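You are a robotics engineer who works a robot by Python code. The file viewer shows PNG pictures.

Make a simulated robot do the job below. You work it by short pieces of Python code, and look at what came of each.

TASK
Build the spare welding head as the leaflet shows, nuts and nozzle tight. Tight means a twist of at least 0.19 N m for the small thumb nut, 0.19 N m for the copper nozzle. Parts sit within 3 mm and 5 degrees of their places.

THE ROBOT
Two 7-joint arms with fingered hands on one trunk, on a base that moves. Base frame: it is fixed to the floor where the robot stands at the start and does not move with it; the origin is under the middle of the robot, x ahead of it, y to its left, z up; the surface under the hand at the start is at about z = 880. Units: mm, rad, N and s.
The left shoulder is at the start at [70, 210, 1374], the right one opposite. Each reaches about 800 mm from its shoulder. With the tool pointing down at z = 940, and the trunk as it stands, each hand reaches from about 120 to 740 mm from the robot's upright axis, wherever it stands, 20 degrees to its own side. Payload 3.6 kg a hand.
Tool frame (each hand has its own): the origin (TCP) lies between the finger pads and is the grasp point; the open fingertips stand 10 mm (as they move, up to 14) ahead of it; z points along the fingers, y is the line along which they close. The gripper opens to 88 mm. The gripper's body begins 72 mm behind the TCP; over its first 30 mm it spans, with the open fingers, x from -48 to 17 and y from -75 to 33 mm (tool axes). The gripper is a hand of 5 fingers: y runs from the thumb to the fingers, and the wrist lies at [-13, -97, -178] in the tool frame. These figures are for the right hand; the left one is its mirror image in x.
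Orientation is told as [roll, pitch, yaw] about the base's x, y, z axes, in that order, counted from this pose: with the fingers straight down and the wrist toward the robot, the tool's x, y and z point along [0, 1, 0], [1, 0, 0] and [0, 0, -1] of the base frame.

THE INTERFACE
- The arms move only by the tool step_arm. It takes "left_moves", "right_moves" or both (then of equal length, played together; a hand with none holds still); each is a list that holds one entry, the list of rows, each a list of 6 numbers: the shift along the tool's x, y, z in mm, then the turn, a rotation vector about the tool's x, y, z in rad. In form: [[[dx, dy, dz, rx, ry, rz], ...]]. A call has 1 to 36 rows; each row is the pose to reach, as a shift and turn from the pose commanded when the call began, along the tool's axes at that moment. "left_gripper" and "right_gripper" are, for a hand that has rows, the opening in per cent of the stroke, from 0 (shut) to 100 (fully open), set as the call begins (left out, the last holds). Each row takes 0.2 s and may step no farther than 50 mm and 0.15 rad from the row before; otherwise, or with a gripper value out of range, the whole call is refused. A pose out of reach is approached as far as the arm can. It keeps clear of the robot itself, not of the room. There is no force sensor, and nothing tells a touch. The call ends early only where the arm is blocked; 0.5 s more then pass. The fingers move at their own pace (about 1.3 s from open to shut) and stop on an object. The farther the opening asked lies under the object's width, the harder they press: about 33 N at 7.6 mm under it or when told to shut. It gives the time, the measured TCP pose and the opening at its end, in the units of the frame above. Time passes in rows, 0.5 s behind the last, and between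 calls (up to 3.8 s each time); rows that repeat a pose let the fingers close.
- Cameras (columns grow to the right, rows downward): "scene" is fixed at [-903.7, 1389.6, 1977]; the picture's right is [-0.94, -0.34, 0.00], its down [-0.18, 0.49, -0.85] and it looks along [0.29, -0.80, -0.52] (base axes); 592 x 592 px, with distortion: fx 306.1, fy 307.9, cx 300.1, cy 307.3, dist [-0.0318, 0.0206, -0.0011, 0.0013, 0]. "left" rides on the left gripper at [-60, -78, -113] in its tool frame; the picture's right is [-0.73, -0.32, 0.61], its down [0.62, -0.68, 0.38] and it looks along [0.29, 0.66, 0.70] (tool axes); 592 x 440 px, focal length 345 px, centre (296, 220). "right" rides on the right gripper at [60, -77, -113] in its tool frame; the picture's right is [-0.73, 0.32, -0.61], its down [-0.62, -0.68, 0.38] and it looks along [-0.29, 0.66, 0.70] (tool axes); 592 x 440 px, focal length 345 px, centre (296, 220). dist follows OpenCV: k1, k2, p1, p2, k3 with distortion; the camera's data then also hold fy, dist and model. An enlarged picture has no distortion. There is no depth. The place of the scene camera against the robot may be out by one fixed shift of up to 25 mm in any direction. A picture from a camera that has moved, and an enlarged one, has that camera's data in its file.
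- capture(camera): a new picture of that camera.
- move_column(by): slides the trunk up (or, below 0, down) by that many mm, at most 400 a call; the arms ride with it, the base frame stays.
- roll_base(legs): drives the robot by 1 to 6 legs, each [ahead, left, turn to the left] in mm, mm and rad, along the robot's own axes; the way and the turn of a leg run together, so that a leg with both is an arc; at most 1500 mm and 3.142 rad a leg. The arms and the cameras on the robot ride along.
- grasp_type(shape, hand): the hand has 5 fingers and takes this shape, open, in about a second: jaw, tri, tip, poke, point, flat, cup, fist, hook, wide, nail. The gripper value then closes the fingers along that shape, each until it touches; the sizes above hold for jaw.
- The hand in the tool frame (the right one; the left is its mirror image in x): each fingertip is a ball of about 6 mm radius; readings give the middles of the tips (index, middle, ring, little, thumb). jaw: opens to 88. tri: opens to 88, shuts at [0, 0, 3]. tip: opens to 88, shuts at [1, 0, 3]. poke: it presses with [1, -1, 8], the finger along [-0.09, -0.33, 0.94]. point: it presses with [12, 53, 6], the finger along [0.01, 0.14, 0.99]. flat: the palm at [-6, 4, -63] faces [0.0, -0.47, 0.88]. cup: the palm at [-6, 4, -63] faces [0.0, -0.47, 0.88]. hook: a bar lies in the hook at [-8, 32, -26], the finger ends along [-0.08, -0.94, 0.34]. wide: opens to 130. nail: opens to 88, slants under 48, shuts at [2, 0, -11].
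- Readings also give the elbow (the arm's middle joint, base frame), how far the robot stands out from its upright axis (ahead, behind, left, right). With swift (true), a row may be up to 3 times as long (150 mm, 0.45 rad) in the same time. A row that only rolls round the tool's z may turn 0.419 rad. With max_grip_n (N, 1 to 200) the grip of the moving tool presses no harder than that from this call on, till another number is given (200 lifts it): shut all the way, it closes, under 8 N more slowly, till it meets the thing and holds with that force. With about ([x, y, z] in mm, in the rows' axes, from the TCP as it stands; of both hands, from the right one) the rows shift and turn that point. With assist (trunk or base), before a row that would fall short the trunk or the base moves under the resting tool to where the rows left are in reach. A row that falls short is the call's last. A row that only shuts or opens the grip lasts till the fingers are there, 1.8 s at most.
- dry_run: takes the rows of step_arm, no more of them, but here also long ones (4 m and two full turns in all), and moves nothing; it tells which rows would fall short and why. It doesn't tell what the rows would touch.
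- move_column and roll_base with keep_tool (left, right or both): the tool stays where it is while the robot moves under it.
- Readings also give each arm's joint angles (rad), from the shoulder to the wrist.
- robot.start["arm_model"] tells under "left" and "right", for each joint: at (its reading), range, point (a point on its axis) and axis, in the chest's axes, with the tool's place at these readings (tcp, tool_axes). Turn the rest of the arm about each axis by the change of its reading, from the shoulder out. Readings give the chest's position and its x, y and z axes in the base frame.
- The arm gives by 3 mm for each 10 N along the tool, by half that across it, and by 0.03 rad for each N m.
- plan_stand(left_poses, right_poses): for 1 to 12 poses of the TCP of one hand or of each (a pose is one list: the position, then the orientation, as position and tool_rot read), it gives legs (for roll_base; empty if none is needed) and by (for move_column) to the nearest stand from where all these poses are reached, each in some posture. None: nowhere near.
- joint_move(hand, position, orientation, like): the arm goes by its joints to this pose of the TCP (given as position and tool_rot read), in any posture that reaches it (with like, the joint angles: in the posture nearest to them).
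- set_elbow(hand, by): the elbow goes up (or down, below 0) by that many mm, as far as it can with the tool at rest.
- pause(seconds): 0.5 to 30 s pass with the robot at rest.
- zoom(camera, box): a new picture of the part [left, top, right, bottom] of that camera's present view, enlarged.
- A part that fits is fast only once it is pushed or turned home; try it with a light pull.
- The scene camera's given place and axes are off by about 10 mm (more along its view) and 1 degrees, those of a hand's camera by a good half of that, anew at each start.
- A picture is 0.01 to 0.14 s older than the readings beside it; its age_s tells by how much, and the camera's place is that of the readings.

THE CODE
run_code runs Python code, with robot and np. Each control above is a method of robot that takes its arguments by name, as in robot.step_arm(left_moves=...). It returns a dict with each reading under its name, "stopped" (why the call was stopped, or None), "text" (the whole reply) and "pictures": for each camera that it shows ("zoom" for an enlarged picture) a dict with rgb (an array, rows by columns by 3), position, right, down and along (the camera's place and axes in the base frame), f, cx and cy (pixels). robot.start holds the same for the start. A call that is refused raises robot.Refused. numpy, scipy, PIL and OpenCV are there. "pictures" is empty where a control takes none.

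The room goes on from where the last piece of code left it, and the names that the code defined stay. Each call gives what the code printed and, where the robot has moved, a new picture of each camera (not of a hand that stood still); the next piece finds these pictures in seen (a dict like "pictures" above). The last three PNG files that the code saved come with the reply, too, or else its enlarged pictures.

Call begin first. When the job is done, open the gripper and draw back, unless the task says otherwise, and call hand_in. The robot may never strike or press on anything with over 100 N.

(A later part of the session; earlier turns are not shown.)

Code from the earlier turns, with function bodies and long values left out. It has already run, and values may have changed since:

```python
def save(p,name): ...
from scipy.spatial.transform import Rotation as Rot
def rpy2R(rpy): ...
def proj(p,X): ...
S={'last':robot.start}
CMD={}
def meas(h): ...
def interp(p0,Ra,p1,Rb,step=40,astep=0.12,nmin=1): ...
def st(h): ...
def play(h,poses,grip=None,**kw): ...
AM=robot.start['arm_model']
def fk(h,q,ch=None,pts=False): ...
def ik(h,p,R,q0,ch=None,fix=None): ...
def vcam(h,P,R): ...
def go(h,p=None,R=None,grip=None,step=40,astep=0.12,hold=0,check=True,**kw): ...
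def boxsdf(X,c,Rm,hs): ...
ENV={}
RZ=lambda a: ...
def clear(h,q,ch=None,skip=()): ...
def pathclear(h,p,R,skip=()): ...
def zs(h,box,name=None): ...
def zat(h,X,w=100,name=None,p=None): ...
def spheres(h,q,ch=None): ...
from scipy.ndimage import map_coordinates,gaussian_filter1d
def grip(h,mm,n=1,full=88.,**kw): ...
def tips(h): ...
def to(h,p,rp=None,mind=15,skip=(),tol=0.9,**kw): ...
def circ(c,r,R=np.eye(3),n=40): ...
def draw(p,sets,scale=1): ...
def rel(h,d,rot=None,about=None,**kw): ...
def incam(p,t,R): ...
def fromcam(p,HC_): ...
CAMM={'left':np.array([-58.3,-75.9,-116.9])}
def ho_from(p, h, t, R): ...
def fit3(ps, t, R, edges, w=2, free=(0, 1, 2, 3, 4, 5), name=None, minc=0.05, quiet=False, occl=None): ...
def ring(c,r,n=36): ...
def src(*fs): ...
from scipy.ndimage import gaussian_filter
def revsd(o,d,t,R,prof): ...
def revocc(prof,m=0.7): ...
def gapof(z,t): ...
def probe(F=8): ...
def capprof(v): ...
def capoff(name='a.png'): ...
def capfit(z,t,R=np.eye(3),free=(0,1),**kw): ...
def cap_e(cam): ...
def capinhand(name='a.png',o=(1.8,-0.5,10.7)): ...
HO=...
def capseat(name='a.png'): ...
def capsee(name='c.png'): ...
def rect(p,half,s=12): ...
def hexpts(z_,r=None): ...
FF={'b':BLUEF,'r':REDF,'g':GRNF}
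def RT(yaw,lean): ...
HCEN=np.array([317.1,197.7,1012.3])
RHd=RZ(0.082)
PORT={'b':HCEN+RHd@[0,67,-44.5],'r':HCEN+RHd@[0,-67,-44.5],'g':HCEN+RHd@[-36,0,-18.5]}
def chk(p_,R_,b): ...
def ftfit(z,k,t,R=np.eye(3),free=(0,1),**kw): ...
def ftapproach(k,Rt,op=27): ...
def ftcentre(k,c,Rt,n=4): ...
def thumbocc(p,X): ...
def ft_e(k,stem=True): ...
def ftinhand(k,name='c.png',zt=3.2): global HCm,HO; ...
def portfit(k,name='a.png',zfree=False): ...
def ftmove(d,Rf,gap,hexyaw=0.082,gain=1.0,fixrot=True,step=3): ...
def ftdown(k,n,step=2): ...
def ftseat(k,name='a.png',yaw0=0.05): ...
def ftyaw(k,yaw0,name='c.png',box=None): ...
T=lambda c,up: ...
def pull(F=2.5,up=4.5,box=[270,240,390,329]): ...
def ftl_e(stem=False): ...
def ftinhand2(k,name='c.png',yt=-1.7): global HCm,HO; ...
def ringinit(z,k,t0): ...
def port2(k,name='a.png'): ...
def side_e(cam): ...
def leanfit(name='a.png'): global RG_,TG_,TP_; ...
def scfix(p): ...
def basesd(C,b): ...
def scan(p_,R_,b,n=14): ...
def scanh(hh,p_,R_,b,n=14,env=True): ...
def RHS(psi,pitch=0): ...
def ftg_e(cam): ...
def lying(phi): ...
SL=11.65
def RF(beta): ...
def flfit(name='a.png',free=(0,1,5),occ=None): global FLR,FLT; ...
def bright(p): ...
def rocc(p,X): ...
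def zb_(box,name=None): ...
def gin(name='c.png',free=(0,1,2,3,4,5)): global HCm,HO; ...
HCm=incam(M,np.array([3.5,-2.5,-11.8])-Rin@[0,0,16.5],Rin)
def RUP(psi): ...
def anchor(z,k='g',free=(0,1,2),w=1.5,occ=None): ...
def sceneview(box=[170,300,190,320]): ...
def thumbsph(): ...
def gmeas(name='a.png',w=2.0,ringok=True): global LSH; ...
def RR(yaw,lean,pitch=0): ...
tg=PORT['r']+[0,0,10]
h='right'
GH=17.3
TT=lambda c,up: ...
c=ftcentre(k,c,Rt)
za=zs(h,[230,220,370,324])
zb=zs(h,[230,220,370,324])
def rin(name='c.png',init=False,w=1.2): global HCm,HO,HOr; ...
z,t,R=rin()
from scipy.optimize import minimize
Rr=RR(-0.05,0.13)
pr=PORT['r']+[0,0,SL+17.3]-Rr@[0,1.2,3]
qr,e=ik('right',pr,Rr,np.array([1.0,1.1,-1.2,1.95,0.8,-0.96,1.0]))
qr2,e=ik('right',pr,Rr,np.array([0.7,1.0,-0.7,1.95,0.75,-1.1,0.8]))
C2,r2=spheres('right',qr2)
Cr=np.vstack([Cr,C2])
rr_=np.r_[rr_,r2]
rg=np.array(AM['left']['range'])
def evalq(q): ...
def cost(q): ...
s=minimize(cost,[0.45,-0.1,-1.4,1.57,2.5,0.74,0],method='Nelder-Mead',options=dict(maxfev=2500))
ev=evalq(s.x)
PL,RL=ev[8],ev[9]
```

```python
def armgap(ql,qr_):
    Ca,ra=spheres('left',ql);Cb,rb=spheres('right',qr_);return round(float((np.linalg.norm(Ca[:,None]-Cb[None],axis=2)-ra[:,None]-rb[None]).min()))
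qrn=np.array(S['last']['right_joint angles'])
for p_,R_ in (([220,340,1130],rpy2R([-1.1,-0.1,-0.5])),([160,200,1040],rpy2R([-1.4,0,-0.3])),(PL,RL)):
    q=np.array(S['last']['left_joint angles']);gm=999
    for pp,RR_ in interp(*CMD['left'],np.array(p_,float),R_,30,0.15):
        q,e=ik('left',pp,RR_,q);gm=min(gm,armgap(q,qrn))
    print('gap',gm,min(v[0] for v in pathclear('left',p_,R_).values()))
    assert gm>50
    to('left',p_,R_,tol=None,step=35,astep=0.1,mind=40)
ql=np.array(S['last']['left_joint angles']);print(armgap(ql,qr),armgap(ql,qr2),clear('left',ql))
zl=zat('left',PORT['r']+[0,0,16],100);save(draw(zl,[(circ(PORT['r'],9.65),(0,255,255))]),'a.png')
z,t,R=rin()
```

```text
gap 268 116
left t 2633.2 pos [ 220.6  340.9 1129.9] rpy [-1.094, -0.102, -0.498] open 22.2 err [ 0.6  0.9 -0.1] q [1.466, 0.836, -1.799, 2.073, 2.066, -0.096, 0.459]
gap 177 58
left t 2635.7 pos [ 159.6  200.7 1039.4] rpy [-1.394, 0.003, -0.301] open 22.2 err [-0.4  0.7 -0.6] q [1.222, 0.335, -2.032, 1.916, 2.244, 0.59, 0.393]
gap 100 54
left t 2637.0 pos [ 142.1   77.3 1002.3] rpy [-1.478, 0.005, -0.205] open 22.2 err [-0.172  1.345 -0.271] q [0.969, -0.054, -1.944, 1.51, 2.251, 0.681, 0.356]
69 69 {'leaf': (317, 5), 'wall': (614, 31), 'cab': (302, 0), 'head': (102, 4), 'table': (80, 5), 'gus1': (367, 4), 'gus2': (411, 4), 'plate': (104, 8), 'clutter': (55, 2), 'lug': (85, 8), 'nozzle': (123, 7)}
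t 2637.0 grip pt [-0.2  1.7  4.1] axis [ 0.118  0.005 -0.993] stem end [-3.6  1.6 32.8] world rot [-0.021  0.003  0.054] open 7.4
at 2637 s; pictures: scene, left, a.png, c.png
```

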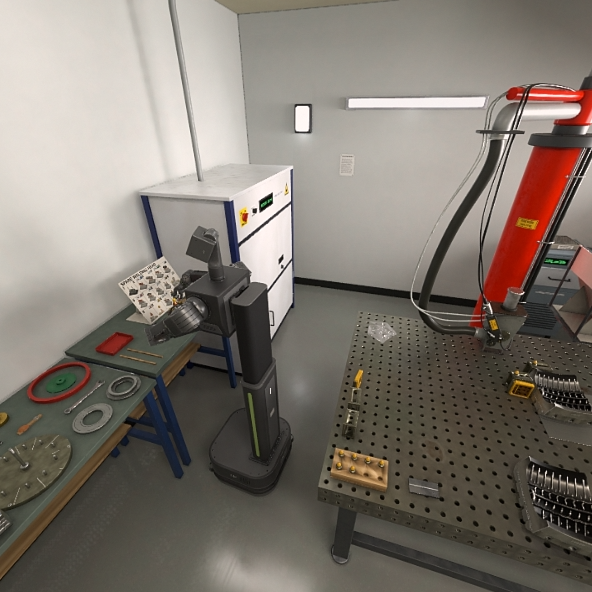

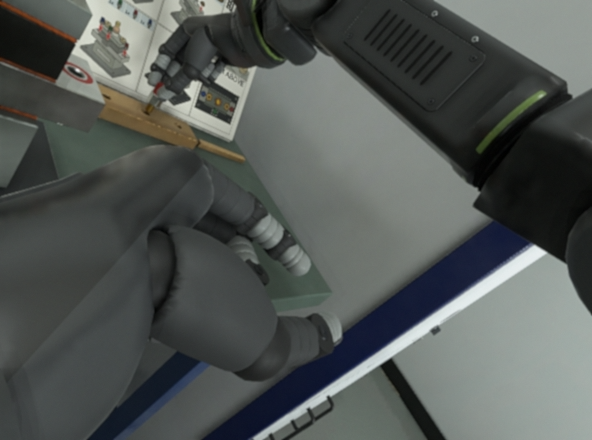

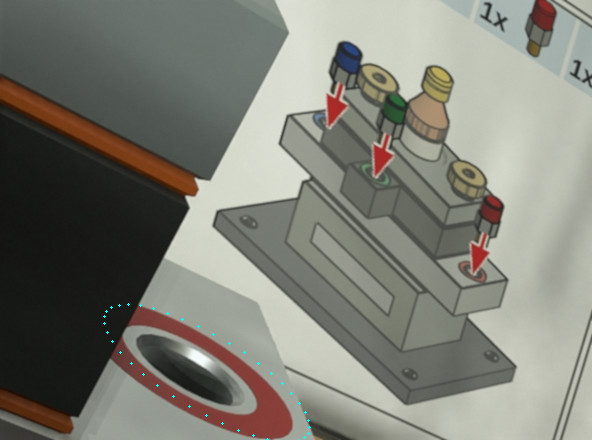

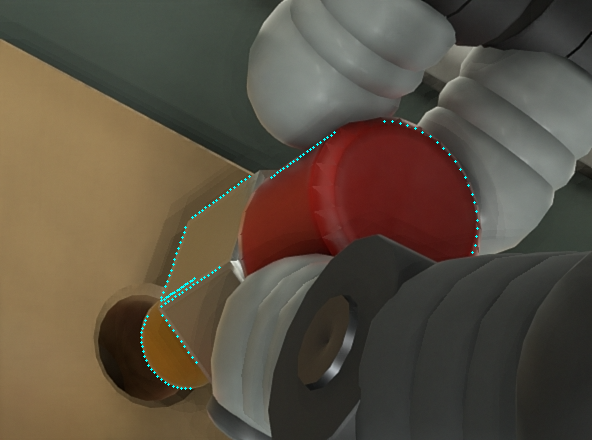

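```python
for i in range(3):
    play(h,[CMD[h]]*7);z,t,R=rin();print(tips(h)[[0,1,4]].tolist())
```

```text
t 2638.5 grip pt [-0.2  1.3  4.2] axis [ 0.117  0.007 -0.993] stem end [-3.6  1.1 33. ] world rot [-0.02   0.005  0.052] open 7.4
[[7.3, 10.9, 3.1], [-8.1, 11.4, 3.0], [-0.2, -10.2, 2.9]]
t 2640.0 grip pt [-0.3  1.4  4.3] axis [ 0.117  0.008 -0.993] stem end [-3.7  1.2 33.1] world rot [-0.02   0.006  0.051] open 7.4
[[7.3, 10.9, 3.1], [-8.1, 11.4, 3.0], [-0.2, -10.2, 2.9]]
t 2641.5 grip pt [-0.3  1.4  4.4] axis [ 0.117  0.008 -0.993] stem end [-3.7  1.2 33.1] world rot [-0.02   0.006  0.051] open 7.4
[[7.3, 10.9, 3.1], [-8.1, 11.4, 3.0], [-0.2, -10.2, 2.9]]
at 2642 s; pictures: scene, c.png
```

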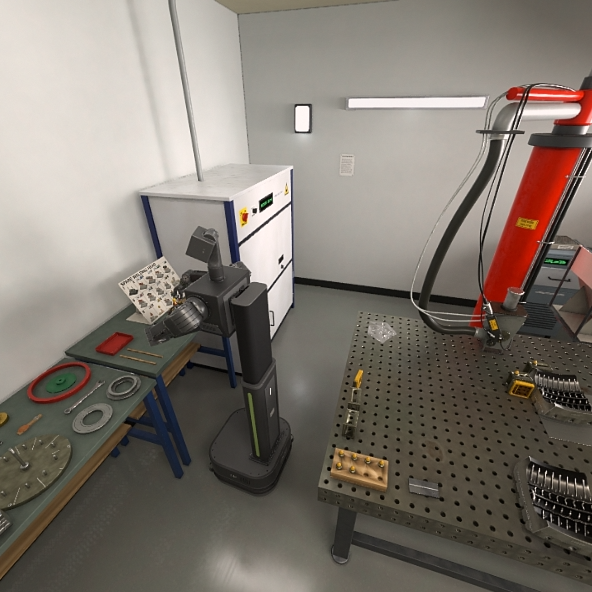

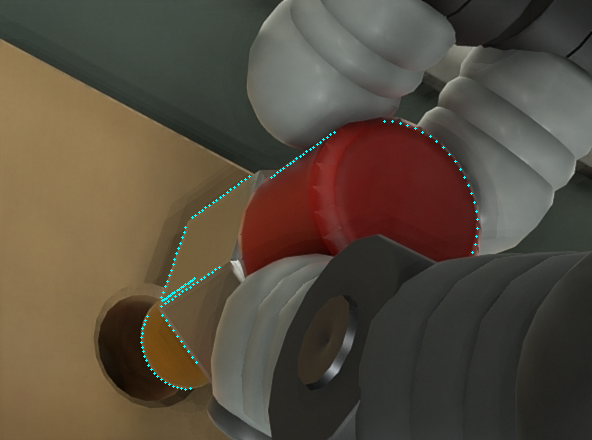

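```python
Rr=RZ(0.045)@HO[1].T
print(Rot.from_matrix(Rr@rpy2R([0,0,0]).T).as_euler('xyz'))
TP=lambda off:PORT['r']+off-Rr@(HO[0]+HO[1]@[0,0,-SL])
rel(h,[0,0,15],step=4)
to(h,[440,30,1000],Rr,tol=None,step=14,mind=None)
ql=np.array(S['last']['left_joint angles']);q=np.array(S['last']['right_joint angles']);gm=999
for pp,RR_ in interp(*CMD['right'],TP([2,-20,35]),Rr,20,0.15):
    q,e=ik('right',pp,RR_,q);gm=min(gm,armgap(ql,q))
print(gm,pathclear(h,TP([2,-20,35]),Rr));assert gm>40
to(h,TP([2,-20,35]),Rr,tol=None,step=15,mind=None)
to(h,TP([0.5,-6,22]),Rr,tol=None,step=5,mind=None,hold=1)
z,t,R=rin()
zl=zat('left',PORT['r']+[0,0,20],130);save(draw(zl,[(circ(PORT['r'],9.65),(0,255,255))]),'a.png')
```

```text
[ 0.118 -0.008 -0.056]
right t 2645.4 pos [ 438.4   29.9 1001.2] rpy [0.112, -0.007, -0.053] open 7.4 err [-1.6 -0.1  1.2] q [0.806, 0.798, -0.667, 1.312, 0.901, -1.044, 0.349]
88 {'leaf': (103, 0), 'wall': (356, 4), 'cab': (153, 29), 'head': (22, 3), 'table': (118, 1), 'gus1': (156, 4), 'gus2': (137, 5), 'plate': (57, 3), 'clutter': (114, 3), 'lug': (76, 3), 'nozzle': (67, 3)}
right t 2647.8 pos [ 320.   110.6 1037.6] rpy [0.112, -0.009, -0.053] open 8.0 err [-3.112 -0.164  0.703] q [0.574, 1.0, -0.613, 2.014, 0.764, -1.26, 0.824]
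right t 2649.1 pos [ 321.   125.5 1024.6] rpy [0.115, -0.005, -0.055] open 8.4 err [-0.612  0.736  0.703] q [0.562, 0.962, -0.637, 2.016, 0.714, -1.264, 0.848]
t 2649.1 grip pt [0.2 1.2 4.2] axis [ 0.067  0.005 -0.998] stem end [-1.7  1.1 33.1] world rot [ 0.048 -0.006  0.06 ] open 8.4
at 2649 s; pictures: scene, right, c.png, a.png
```

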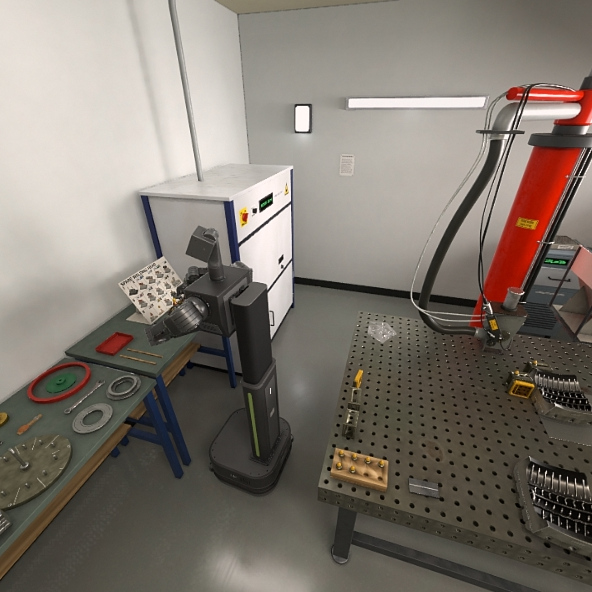

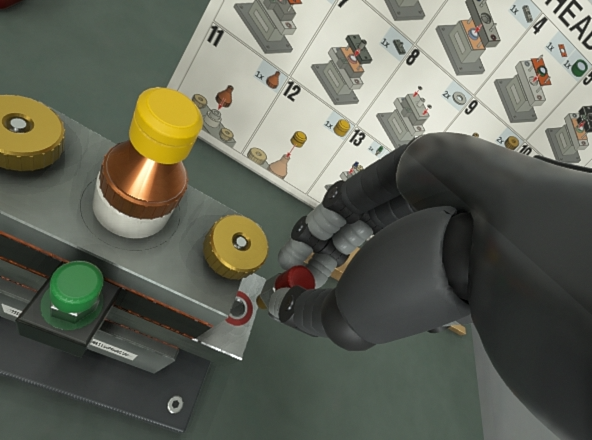

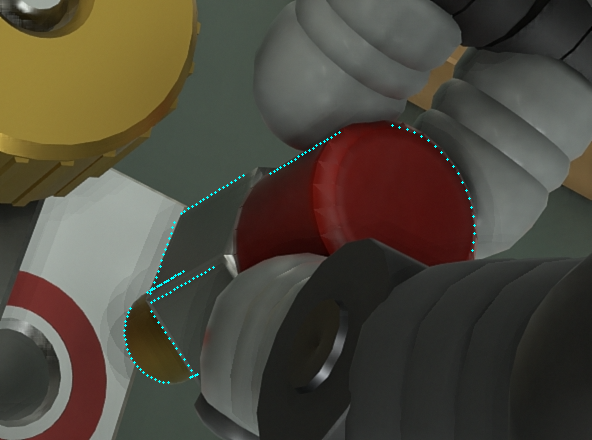

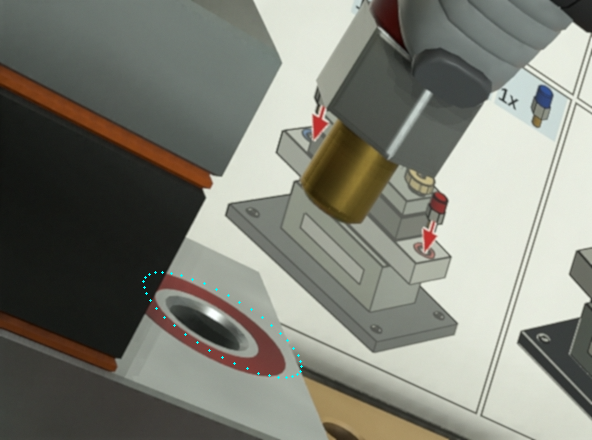

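```python
def headocc(p,X,m=1.2):
    o=RHd.T@(p['position']-HCEN);Q=(X-HCEN)@RHd;d=o-Q;lo=np.array([-24-m,-52-m,-43.0]);hi=np.array([24+m,52+m,m])
    with np.errstate(divide='ignore',invalid='ignore'):
        a=(lo-Q)/d;b=(hi-Q)/d
    t0=np.minimum(a,b).max(1);t1=np.maximum(a,b).min(1);return (t1>np.maximum(t0,0))&(t0<1)
RSH={'left':np.zeros(3),'right':np.zeros(3)};RF={}
def ranchor(z,hh,t,R,first):
    z=dict(z);z['position']=z['position']+RSH[hh]
    def oc(p,X):
        d=X-p['position'];d/=np.linalg.norm(d,axis=1)[:,None]
        o=(revsd(p['position'],d,t,R,[(4.0,-SL),(4.0,-0.01),(8.1,0),(8.1,11.4)])[0]<0.8)|headocc(p,X)
        return o|rocc(p,X) if hh=='right' else o
    v=PORT['r']-z['position'];v/=np.linalg.norm(v)
    if first:
        F=gaussian_filter(FF['r'](z['rgb'].astype(float)),1.5);N=circ((0,0,0),1.0,n=48);N=N[~oc(z,PORT['r']+N*8)];best=None
        for a in np.arange(-5,5.1,0.4):
            for b in np.arange(-5,5.1,0.4):
                tt=PORT['r']+a*np.array(z['right'])+b*np.array(z['down']);u=[map_coordinates(F,(proj(z,tt+N*r_)[:,::-1]-.5).T,order=1,mode='nearest').mean() for r_ in (5.3,7.2,8.8,10.8)]
                s=u[1]+u[2]-u[0]-u[3]
                if best is None or s>best[0]: best=(s,tt)
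        sh=PORT['r']-best[1];sh-=v*(sh@v);RSH[hh]=RSH[hh]+sh;z['position']=z['position']+sh
    E=lambda cam:[ring((0,0,0),9.65,120)+(FF['r'],1),ring((0,0,0),6.3,80)+(FF['r'],1)]
    tp,_=fit3([z],PORT['r'],np.eye(3),E,w=0.9,free=(0,1),minc=0.04,quiet=True,occl=oc)
    sh=PORT['r']-tp;sh-=v*(sh@v);RSH[hh]=RSH[hh]+sh;z['position']=z['position']+sh;return z
def rmeas(name='a.png',first=True,w=1.5):
    global HO,HCm
    zr=zb_([215,250,335,339]);zl=zat('left',PORT['r']+[0,0,14],110)
    zr0=dict(zr);zr0['position']=zr['position']+RSH['right'];t,R=fromcam(zr0,HCm)
    zr=ranchor(zr,'right',t,R,first);t,R=fromcam(zr,HCm);zl=ranchor(zl,'left',t,R,first)
    def occ(p,X):
        if p['hand']=='right': return rocc(p,X)
        L=(X-t)@R;return (L[:,2]>6)|(X[:,2]<PORT['r'][2]+0.3)|headocc(p,X)
    E=lambda cam:(ftl_e(True) if cam[2]/np.linalg.norm(cam)>0.65 else ftg_e)(cam)
    t,R=fit3([zr,zl],t,R,E,w=w,free=(0,1,2),minc=0.03,occl=occ,quiet=True)
    t,R=fit3([zr,zl],t,R,E,w=0.9,free=(0,1,2,3,4,5),minc=0.03,occl=occ,quiet=True)
    save(np.hstack([draw(p,[(np.vstack([e[0] for e in E(R.T@(p['position']-t))])[::2]@R.T+t,(0,255,255)),(circ(PORT['r'],9.65),(255,0,255)),(circ(PORT['r'],6.3),(255,0,255))]) for p in (zr,zl)]),name)
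    HCm=incam(zr,t,R);HO=ho_from(zr,h,t,R);d=t+R@[0,0,-SL]-PORT['r'];RF['t'],RF['R']=t,R
    print('stem off',d.round(2),'tilt',R[:2,2].round(3),'hex yaw',round(float(np.arctan2(R[1,0],R[0,0])),3),'grip pt',(HO[0]+HO[1]@[0,0,GH]).round(1),'axis',HO[1][:,2].round(3),{k_:v.round(1).tolist() for k_,v in RSH.items()},'open',S['last']['right_opening']);return d,R
d,R=rmeas()
```

```text
stem off [-1.43 -5.09 23.09] tilt [ 0.    -0.041] hex yaw 0.009 grip pt [0.4 1.1 3.9] axis [ 0.073  0.007 -0.997] {'left': [-0.2, -1.8, 0.8], 'right': [0.6, -1.4, 0.6]} open 8.4
at 2649 s; pictures: a.png
```

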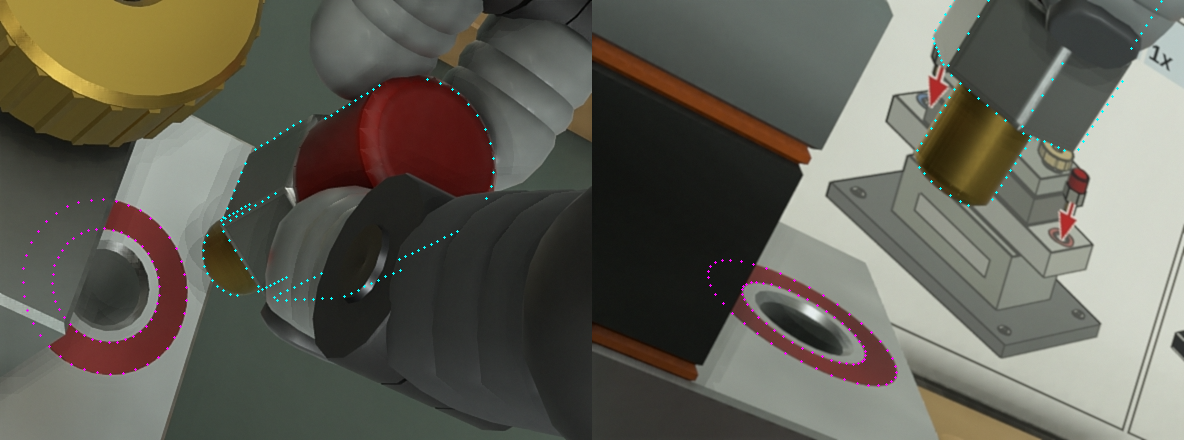

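```python
def rmove(d,R,off,g=0.8,step=2.5):
    ax=np.cross(R[:,2],[0,0,1])*g;D=Rot.from_rotvec(ax).as_matrix();p0,Ra=CMD[h];s_=HO[0]+HO[1]@[0,0,-SL]
    Rn=D@Ra;pn=p0+Ra@s_+(np.array(off)-d)-Rn@s_;go(h,pn,Rn,check=False,step=step,astep=0.02,hold=2);st(h)
rmove(d,R,[0,-1.2,8])
d,R=rmeas()
```

```text
right t 2650.9 pos [ 322.7  130.9 1010.4] rpy [0.083, -0.008, -0.055] open 8.1 err [-0.338  1.161  1.545] q [0.557, 0.929, -0.668, 2.002, 0.646, -1.272, 0.859]
stem off [ 0.56 -0.91  8.21] tilt [-0.01  -0.022] hex yaw 0.016 grip pt [-0.4  0.8  3.7] axis [ 0.061 -0.001 -0.998] {'left': [-0.1, -1.7, 0.9], 'right': [-0.4, -1.4, 0.2]} open 8.1
at 2651 s; pictures: scene, right, a.png
```

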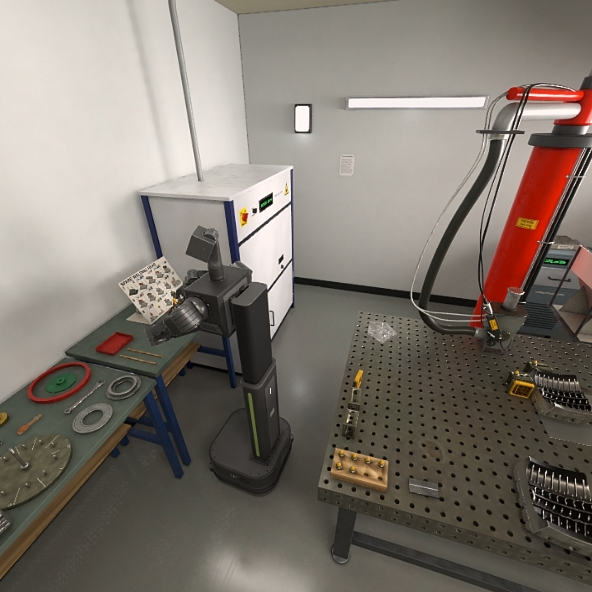

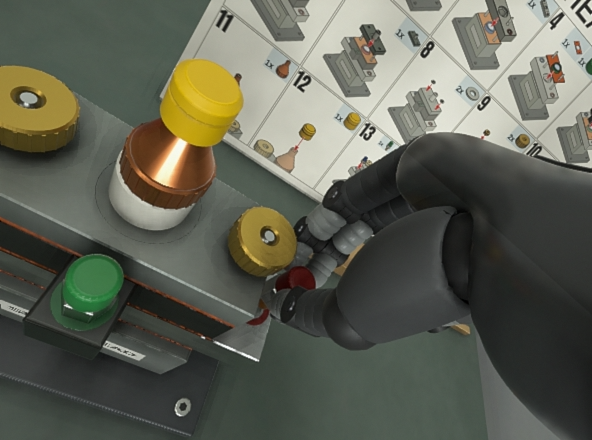

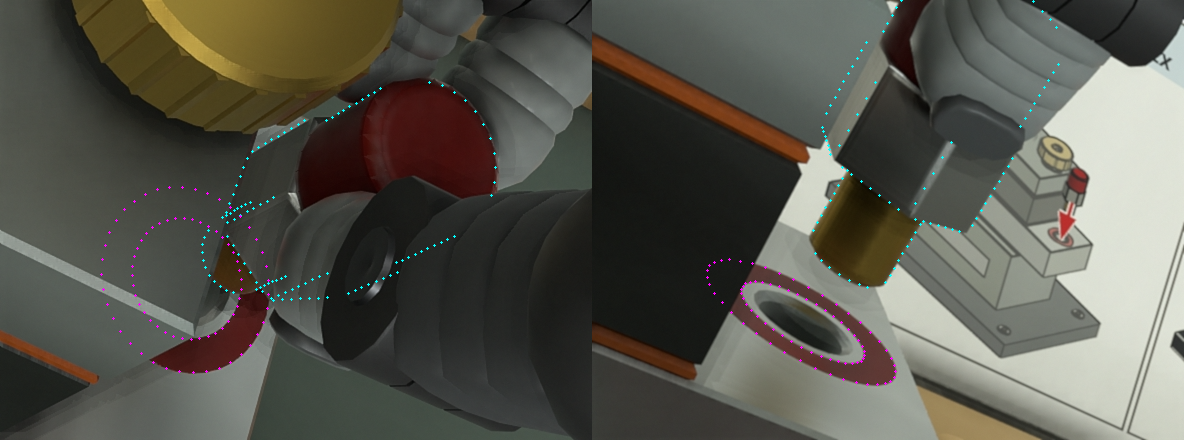

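```python
rmove(d,R,[0.1,-0.1,2.3],g=0.4,step=1.5)
d,R=rmeas(first=False)
```

```text
right t 2652.4 pos [ 320.4  130.2 1003.3] rpy [0.072, -0.003, -0.056] open 8.0 err [-2.311 -0.631  0.349] q [0.574, 0.932, -0.702, 1.995, 0.639, -1.267, 0.871]
stem off [ 0.14 -1.08  2.59] tilt [ 0.011 -0.018] hex yaw 0.018 grip pt [-0.6  1.6  4.6] axis [ 0.054  0.015 -0.998] {'left': [-0.1, -1.8, 0.9], 'right': [0.5, -1.0, 0.5]} open 8.0
at 2652 s; pictures: scene, right, a.png
```

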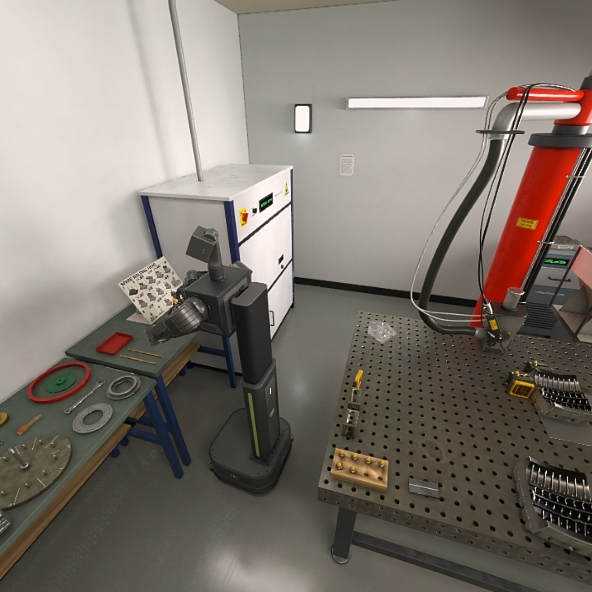

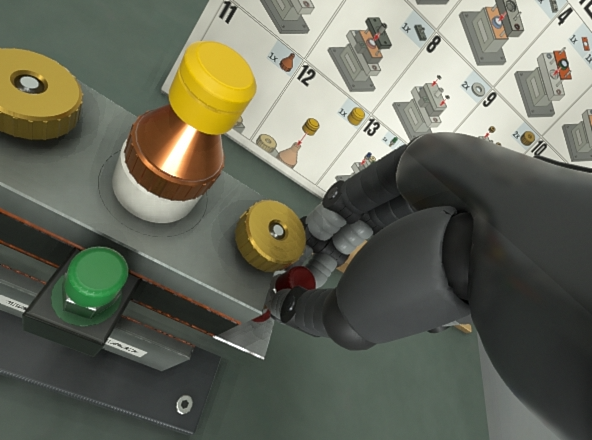

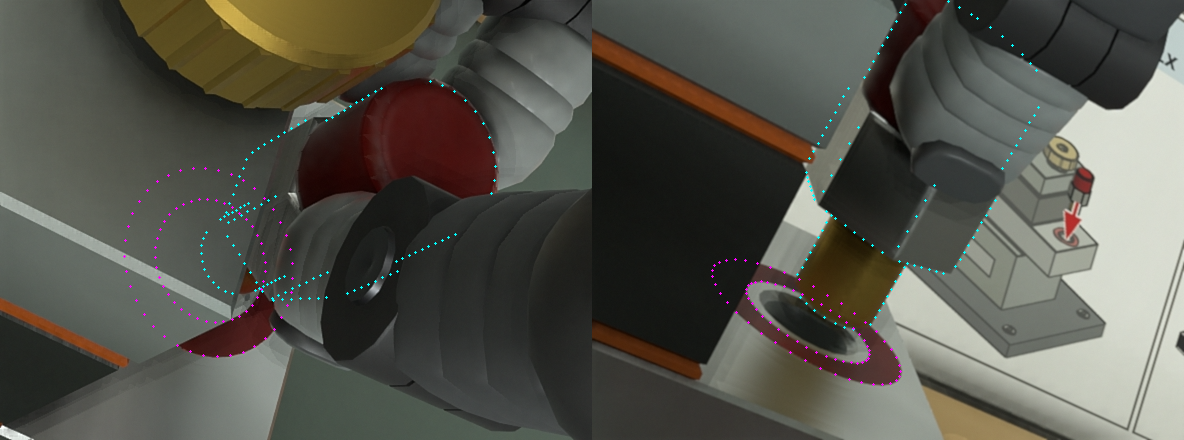

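```python
rel(h,[0,1.0,-1.4],step=0.8,hold=2);st(h)
d,R=rmeas(first=False,w=1.2)
```

```text
right t 2653.6 pos [ 323.2  131.9 1001.8] rpy [0.072, -0.003, -0.056] open 8.0 err [0.489 0.069 0.249] q [0.572, 0.925, -0.707, 1.991, 0.63, -1.267, 0.873]
stem off [-0.29  1.11  1.04] tilt [ 0.013 -0.019] hex yaw 0.024 grip pt [-0.1  0.3  3.1] axis [ 0.054  0.017 -0.998] {'left': [-0.1, -1.8, 0.9], 'right': [0.9, -0.2, 0.4]} open 8.0
at 2654 s; pictures: scene, a.png
```

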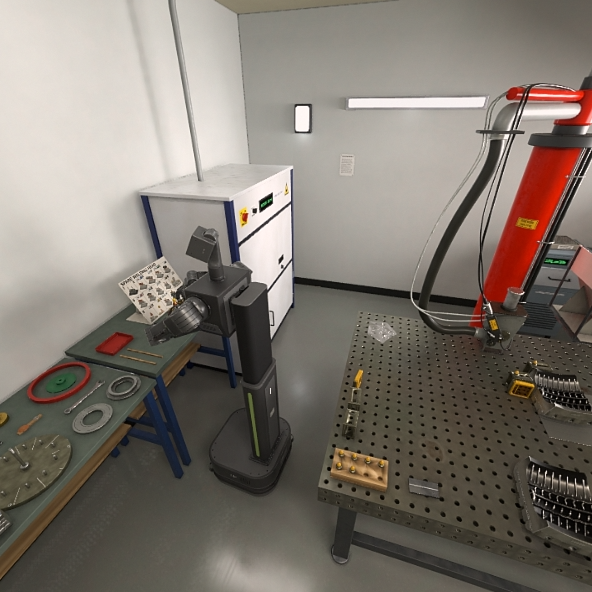

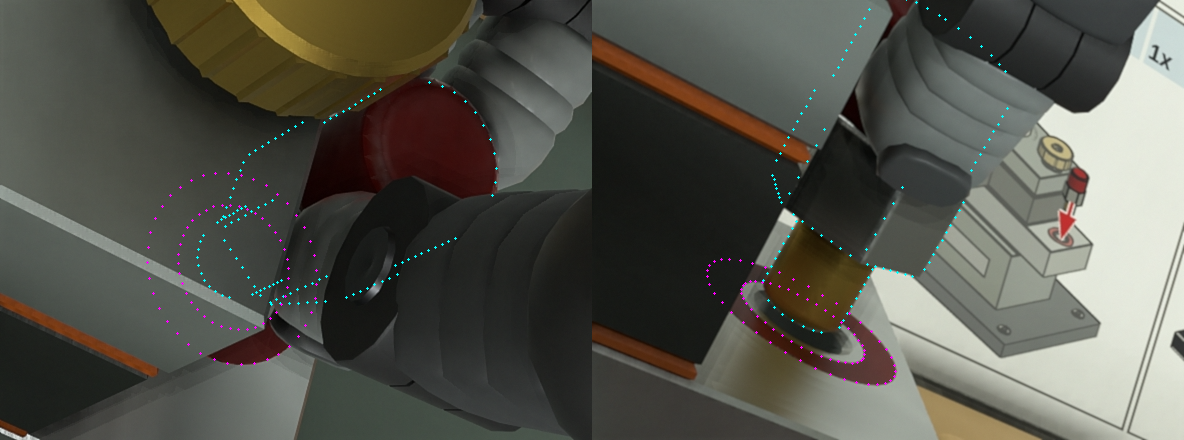

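```python
for i in range(4):
    rel(h,[-0.4*d[0],-0.5*d[1],0.0],step=0.8,hold=2)
    d,R=rmeas(first=False,w=1.2)
    if np.linalg.norm(d[:2])<0.55: break
st(h)
```

```text
stem off [-0.12  0.68  0.86] tilt [ 0.014 -0.02 ] hex yaw 0.024 grip pt [-0.1  0.2  3.5] axis [ 0.053  0.02  -0.998] {'left': [-0.1, -1.8, 0.9], 'right': [1.0, -0.2, 0.4]} open 8.0
Traceback (most recent call last):
  File "code410", line 29, in rmeas
    zr=ranchor(zr,'right',t,R,first);t,R=fromcam(zr,HCm);zl=ranchor(zl,'left',t,R,first)
  File "code410", line 23, in ranchor
    tp,_=fit3([z],PORT['r'],np.eye(3),E,w=0.9,free=(0,1),minc=0.04,quiet=True,occl=oc)
         ~~~~^^^^^^^^^^^^^^^^^^^^^^^^^^^^^^^^^^^^^^^^^^^^^^^^^^^^^^^^^^^^^^^^^^^^^^^^^
  File "code91", line 26, in fit3
    s=least_squares(f,np.zeros(len(fr)),loss='cauchy',f_scale=max(0.12,ww/8));y=full(s.x);t=t+y[:3];R=Rot.from_rotvec(y[3:]/50).as_matrix()@R
  File "code91", line 25, in f
    return np.r_[np.concatenate([((proj(p,P3@Rn.T+t+y[:3])-u)*n).sum(1)*s_*wt for p,P3,u,n,s_,wt in D]),x*0.003]
                 ~~~~~~~~~~~~~~^^^^^^^^^^^^^^^^^^^^^^^^^^^^^^^^^^^^^^^^^^^^^^^^^^^^^^^^^^^^^^^^^^^^^^^^
ValueError: need at least one array to concatenate
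at 2655 s; pictures: scene, a.png
```

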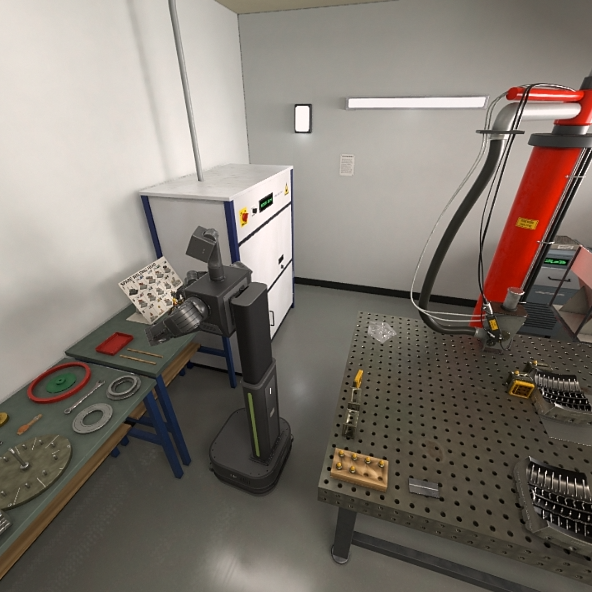

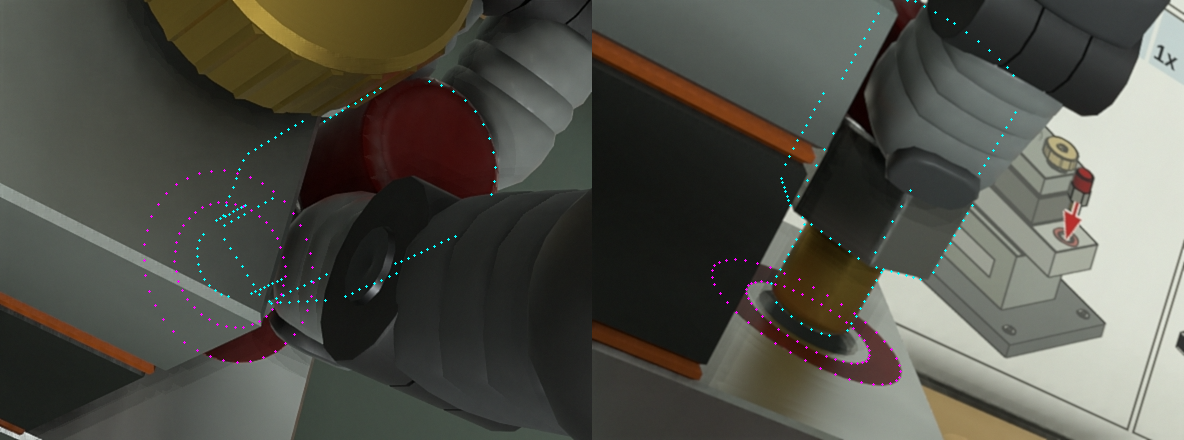

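```python
def lmeas(name='a.png'):
    t,R=RF['t'],RF['R']
    zl=zat('left',PORT['r']+[0,0,14],110);zl=ranchor(zl,'left',t,R,False)
    def occ(p,X):
        L=(X-t)@R;return (L[:,2]>6)|(X[:,2]<PORT['r'][2]+0.3)|headocc(p,X)
    t,R=fit3([zl],t,R,ftg_e,w=1.8,free=(1,2),minc=0.03,occl=occ,quiet=True)
    t,R=fit3([zl],t,R,ftg_e,w=0.8,free=(1,2,3),minc=0.03,occl=occ,quiet=True)
    zr=zb_([215,250,335,339]);RF['t'],RF['R']=t,R
    save(np.hstack([zr['rgb'],draw(zl,[(np.vstack([e[0] for e in ftg_e(R.T@(zl['position']-t))])[::2]@R.T+t,(0,255,255)),(circ(PORT['r'],9.65),(255,0,255))])]),name)
    d=t+R@[0,0,-SL]-PORT['r'];print('stem off',d.round(2),'tilt',R[:2,2].round(3),'open',S['last']['right_opening']);return d,R
d,R=lmeas();st(h)
```

```text
stem off [-0.12  0.08  0.77] tilt [ 0.014 -0.009] open 8.0
right t 2654.9 pos [ 322.7  132.5 1002.9] rpy [0.072, -0.005, -0.056] open 8.0 err [-0.176  1.56   1.349] q [0.571, 0.929, -0.705, 1.991, 0.632, -1.265, 0.873]
at 2655 s; pictures: a.png
```

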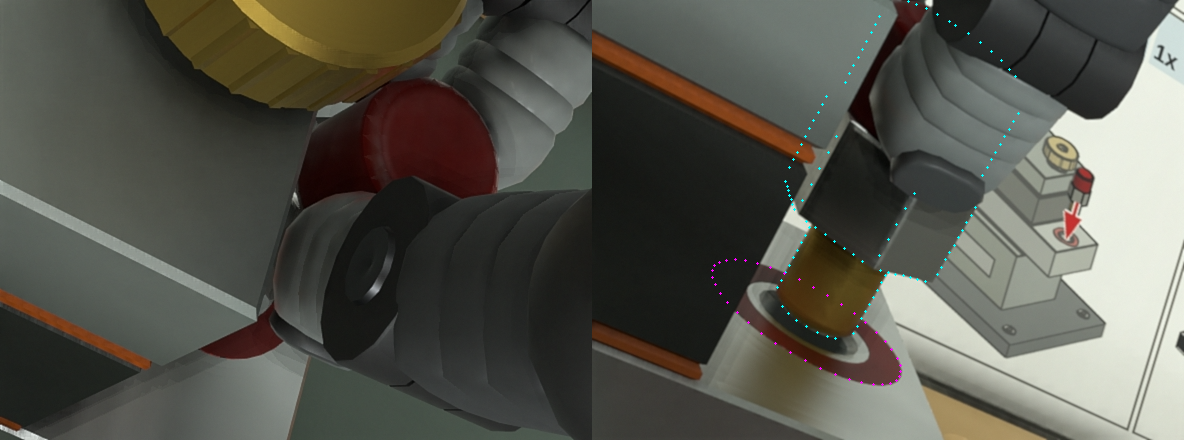

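```python
rel(h,[0,0,-1.2],step=0.6,hold=2);d,R=lmeas('a.png');st(h)
if abs(d[1])<0.8 and S['last']['right_opening']>5:
    rel(h,[0,-0.3*d[1],-1.2],step=0.6,hold=2);d,R=lmeas('b.png');st(h)
```

```text
stem off [-0.12 -0.55 -0.36] tilt [ 0.014 -0.007] open 8.0
right t 2655.8 pos [ 323.4  131.  1001.4] rpy [0.072, -0.003, -0.058] open 8.0 err [0.524 0.06  1.049] q [0.569, 0.93, -0.705, 1.991, 0.632, -1.262, 0.873]
stem off [-0.12  0.69  0.57] tilt [0.014 0.013] open 0.0
right t 2657.4 pos [ 323.6  131.7 1002.5] rpy [0.071, -0.007, -0.058] open 0.0 err [0.724 0.596 3.349] q [0.571, 0.927, -0.705, 1.988, 0.628, -1.262, 0.871]
at 2658 s; pictures: scene, right, a.png, b.png
```

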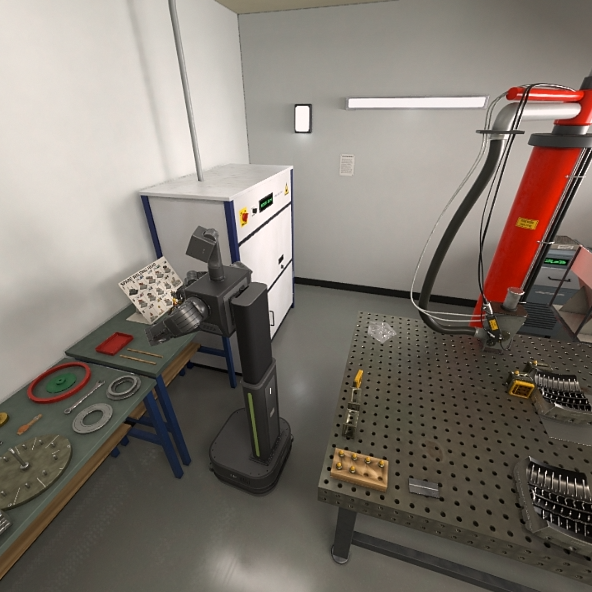

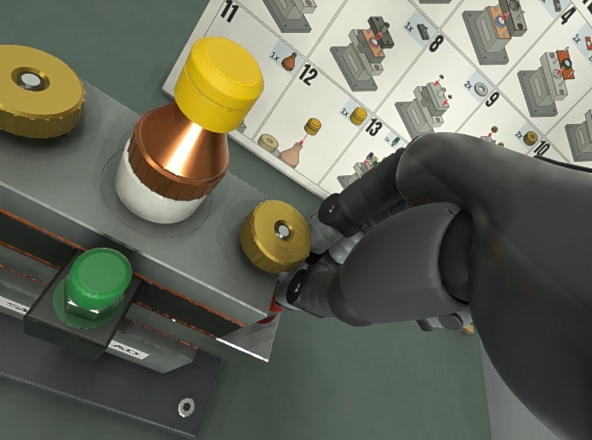

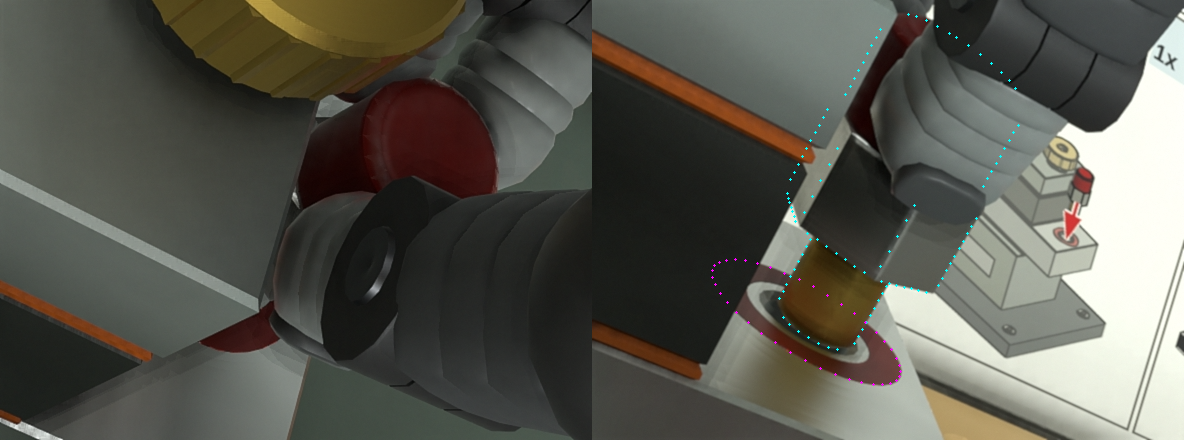

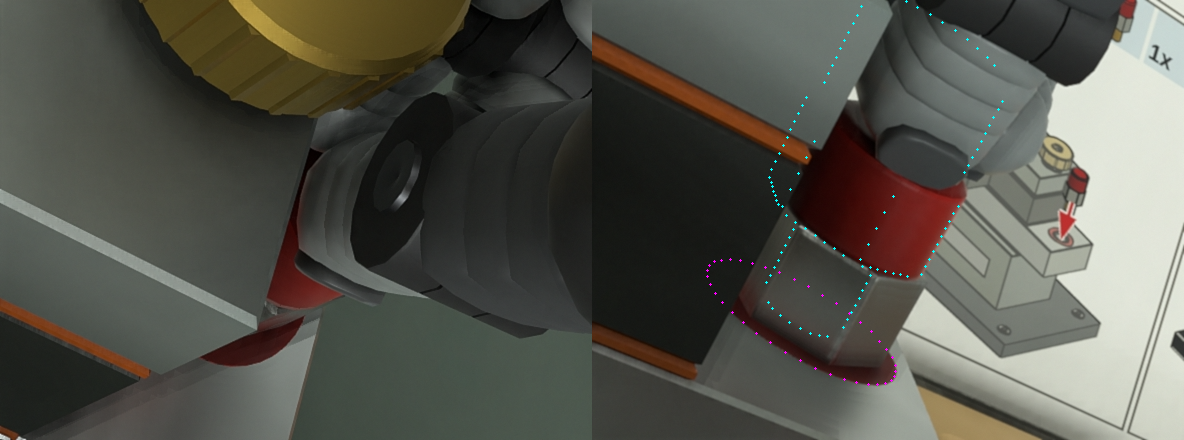

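```python
ims=[]
for i in range(3):
    rel(h,[0,0,-1.3],step=0.8,hold=2);st(h)
P_,R_=meas('right');print((tips('right')@R_.T+P_-PORT['r']).round(1)[[0,1,4]])
ims.append(zat('left',PORT['r']+[0,0,16],110)['rgb'])
rel(h,[0,-0.5,11],step=3,hold=2);st(h)
ims.append(zat('left',PORT['r']+[0,0,16],110)['rgb'])
save(np.hstack(ims),'b.png')
```

```text
right t 2658.5 pos [ 322.5  130.4 1001.9] rpy [0.069, -0.007, -0.056] open 0.0 err [-0.376 -0.704  4.049] q [0.571, 0.925, -0.707, 1.988, 0.627, -1.262, 0.873]
right t 2659.4 pos [ 322.7  130.3 1001.7] rpy [0.071, -0.009, -0.056] open 0.0 err [-0.176 -0.804  5.149] q [0.569, 0.925, -0.705, 1.984, 0.627, -1.255, 0.869]
right t 2660.3 pos [ 322.4  130.3 1001.6] rpy [0.07, -0.011, -0.057] open 0.0 err [-0.476 -0.804  6.349] q [0.567, 0.927, -0.705, 1.988, 0.625, -1.255, 0.871]
[[ 4.2  6.  28.8]
 [ 3.1 -7.7 30.7]
 [-1.9 -0.6 31.6]]
right t 2661.6 pos [ 321.9  130.5 1007.4] rpy [0.071, -0.002, -0.057] open 0.0 err [-0.976 -0.104  1.149] q [0.578, 0.932, -0.698, 1.997, 0.642, -1.274, 0.869]
at 2662 s; pictures: scene, right, b.png
```

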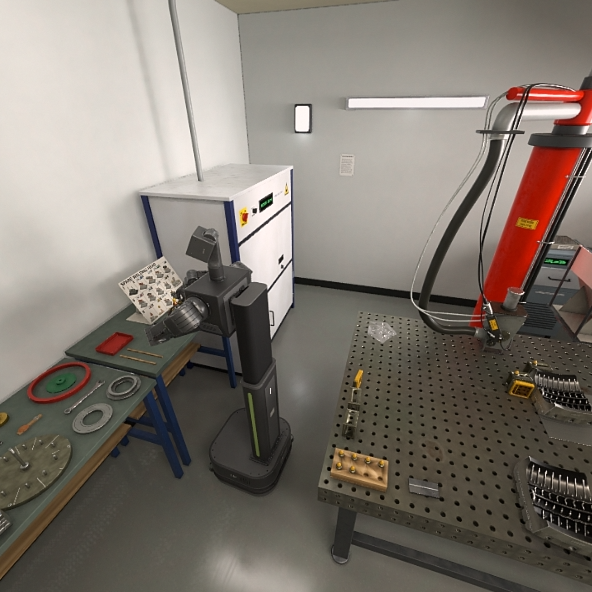

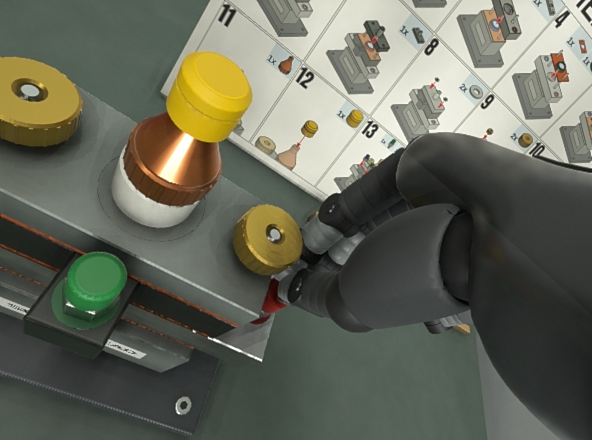

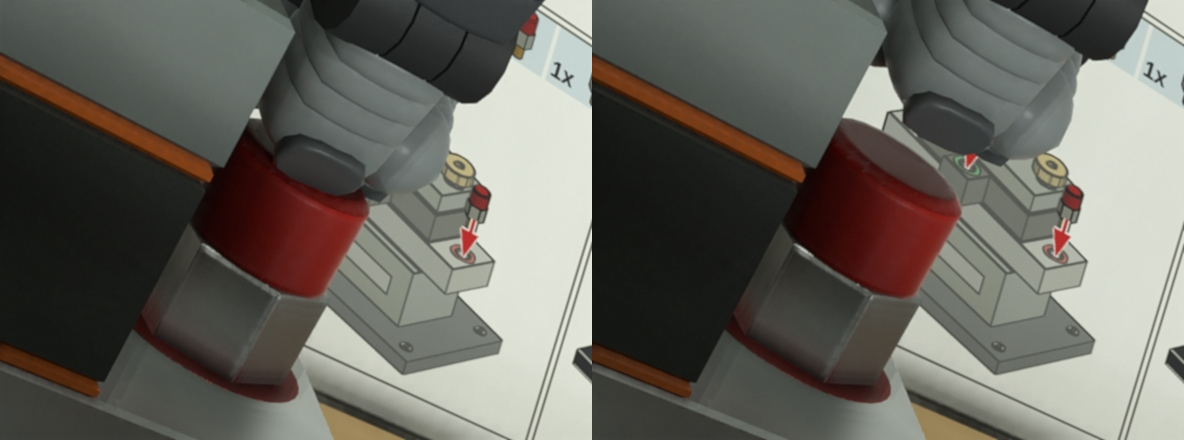

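```python
Rp=RR(-0.056,0.14)
pp=PORT['r']+[0,-0.3,17.5]-Rp@[0,1.2,3]
go(h,pp+[0,0,19],Rp,step=2,astep=0.03,check=False,grip=21/0.88,max_grip_n=4,hold=6);st(h)
go(h,pp,Rp,step=3,check=False,hold=2);st(h)
P_,R_=meas('right');print((tips('right')@R_.T+P_-PORT['r']).round(1)[[0,1,4]])
assert np.linalg.norm(P_-pp)<3
play(h,[CMD[h]]*6,grip=0,max_grip_n=2.5);st(h)
a=zat('left',PORT['r']+[0,0,16],110)['rgb']
for i in range(3):
    rel(h,[0,0,1.6],step=1);P_,R_=meas('right');print((tips(h)@R_.T+P_-PORT['r']).round(1)[[0,1,4]].tolist(),S['last']['right_opening'])
b=zat('left',PORT['r']+[0,0,16],110)['rgb']
save(np.hstack([a,b]),'b.png')
```

```text
right t 2663.5 pos [ 320.4  130.7 1009.2] rpy [0.13, -0.001, -0.056] open 21.4 err [-0.966  0.426  1.129] q [0.553, 0.953, -0.668, 1.993, 0.698, -1.223, 0.869]
right t 2665.4 pos [320.2 130.2 990.1] rpy [0.13, -0.001, -0.056] open 21.4 err [-1.166 -0.074  1.029] q [0.52, 0.944, -0.681, 1.97, 0.665, -1.18, 0.871]
[[ 14.9   6.3  20.1]
 [ 13.2  -7.8  17.7]
 [-19.4   0.7  20. ]]
right t 2667.4 pos [320.7 130.6 990.1] rpy [0.13, -0.001, -0.056] open 9.7 err [-0.666  0.326  1.029] q [0.522, 0.942, -0.681, 1.97, 0.663, -1.182, 0.871]
[[9.3, 7.8, 18.3], [9.8, -7.6, 17.5], [-11.6, 0.5, 20.3]] 9.7
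[[8.5, 7.3, 20.5], [9.0, -8.1, 19.7], [-12.4, 0.0, 22.5]] 9.6
[[8.8, 8.3, 22.2], [9.3, -7.1, 21.4], [-12.1, 1.0, 24.2]] 9.6
at 2669 s; pictures: scene, right, b.png
```

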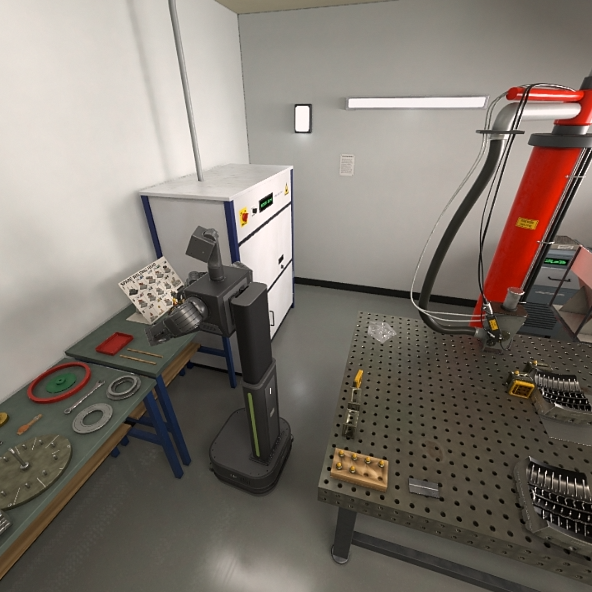

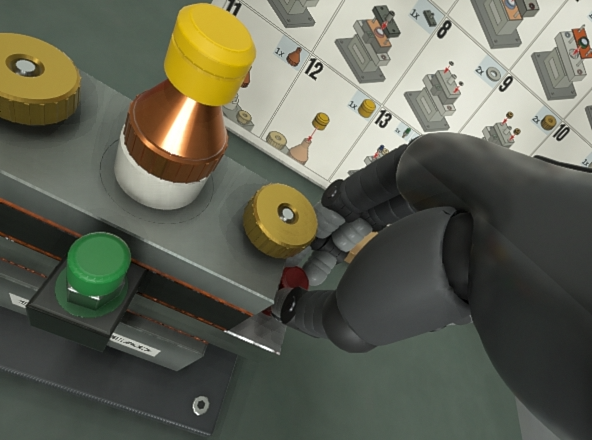

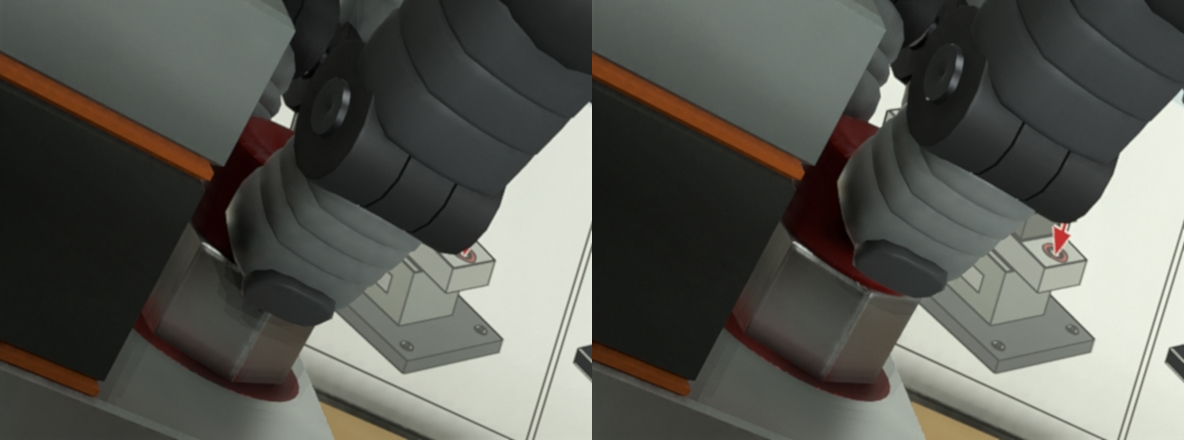

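```python
grip(h,24,n=4,max_grip_n=4)
rel(h,[0,-2,14],step=5);rel(h,[0,-14,30],step=12)
to(h,[335,70,1100],tol=None,step=20,mind=None)
to('left',[160,200,1040],rpy2R([-1.4,0,-0.3]),tol=None,step=35,astep=0.1,mind=35)
zr=zat('right',HCEN+[0,0,-10],330)
zl=zat('left',HCEN+[0,0,-10],300)
save(np.hstack([zr['rgb'],zl['rgb']]),'a.png')
```

```text
right t 2674.6 pos [ 333.8   70.6 1100.7] rpy [0.13, 0.001, -0.056] open 22.3 err [-1.2  0.6  0.7] q [0.799, 1.134, -0.677, 1.946, 1.018, -1.26, 0.749]
left t 2675.9 pos [ 160.9  201.5 1038.8] rpy [-1.398, 0.001, -0.3] open 22.2 err [ 0.9  1.5 -1.2] q [1.176, 0.356, -1.977, 1.915, 2.258, 0.548, 0.339]
at 2676 s; pictures: scene, right, left, a.png
```

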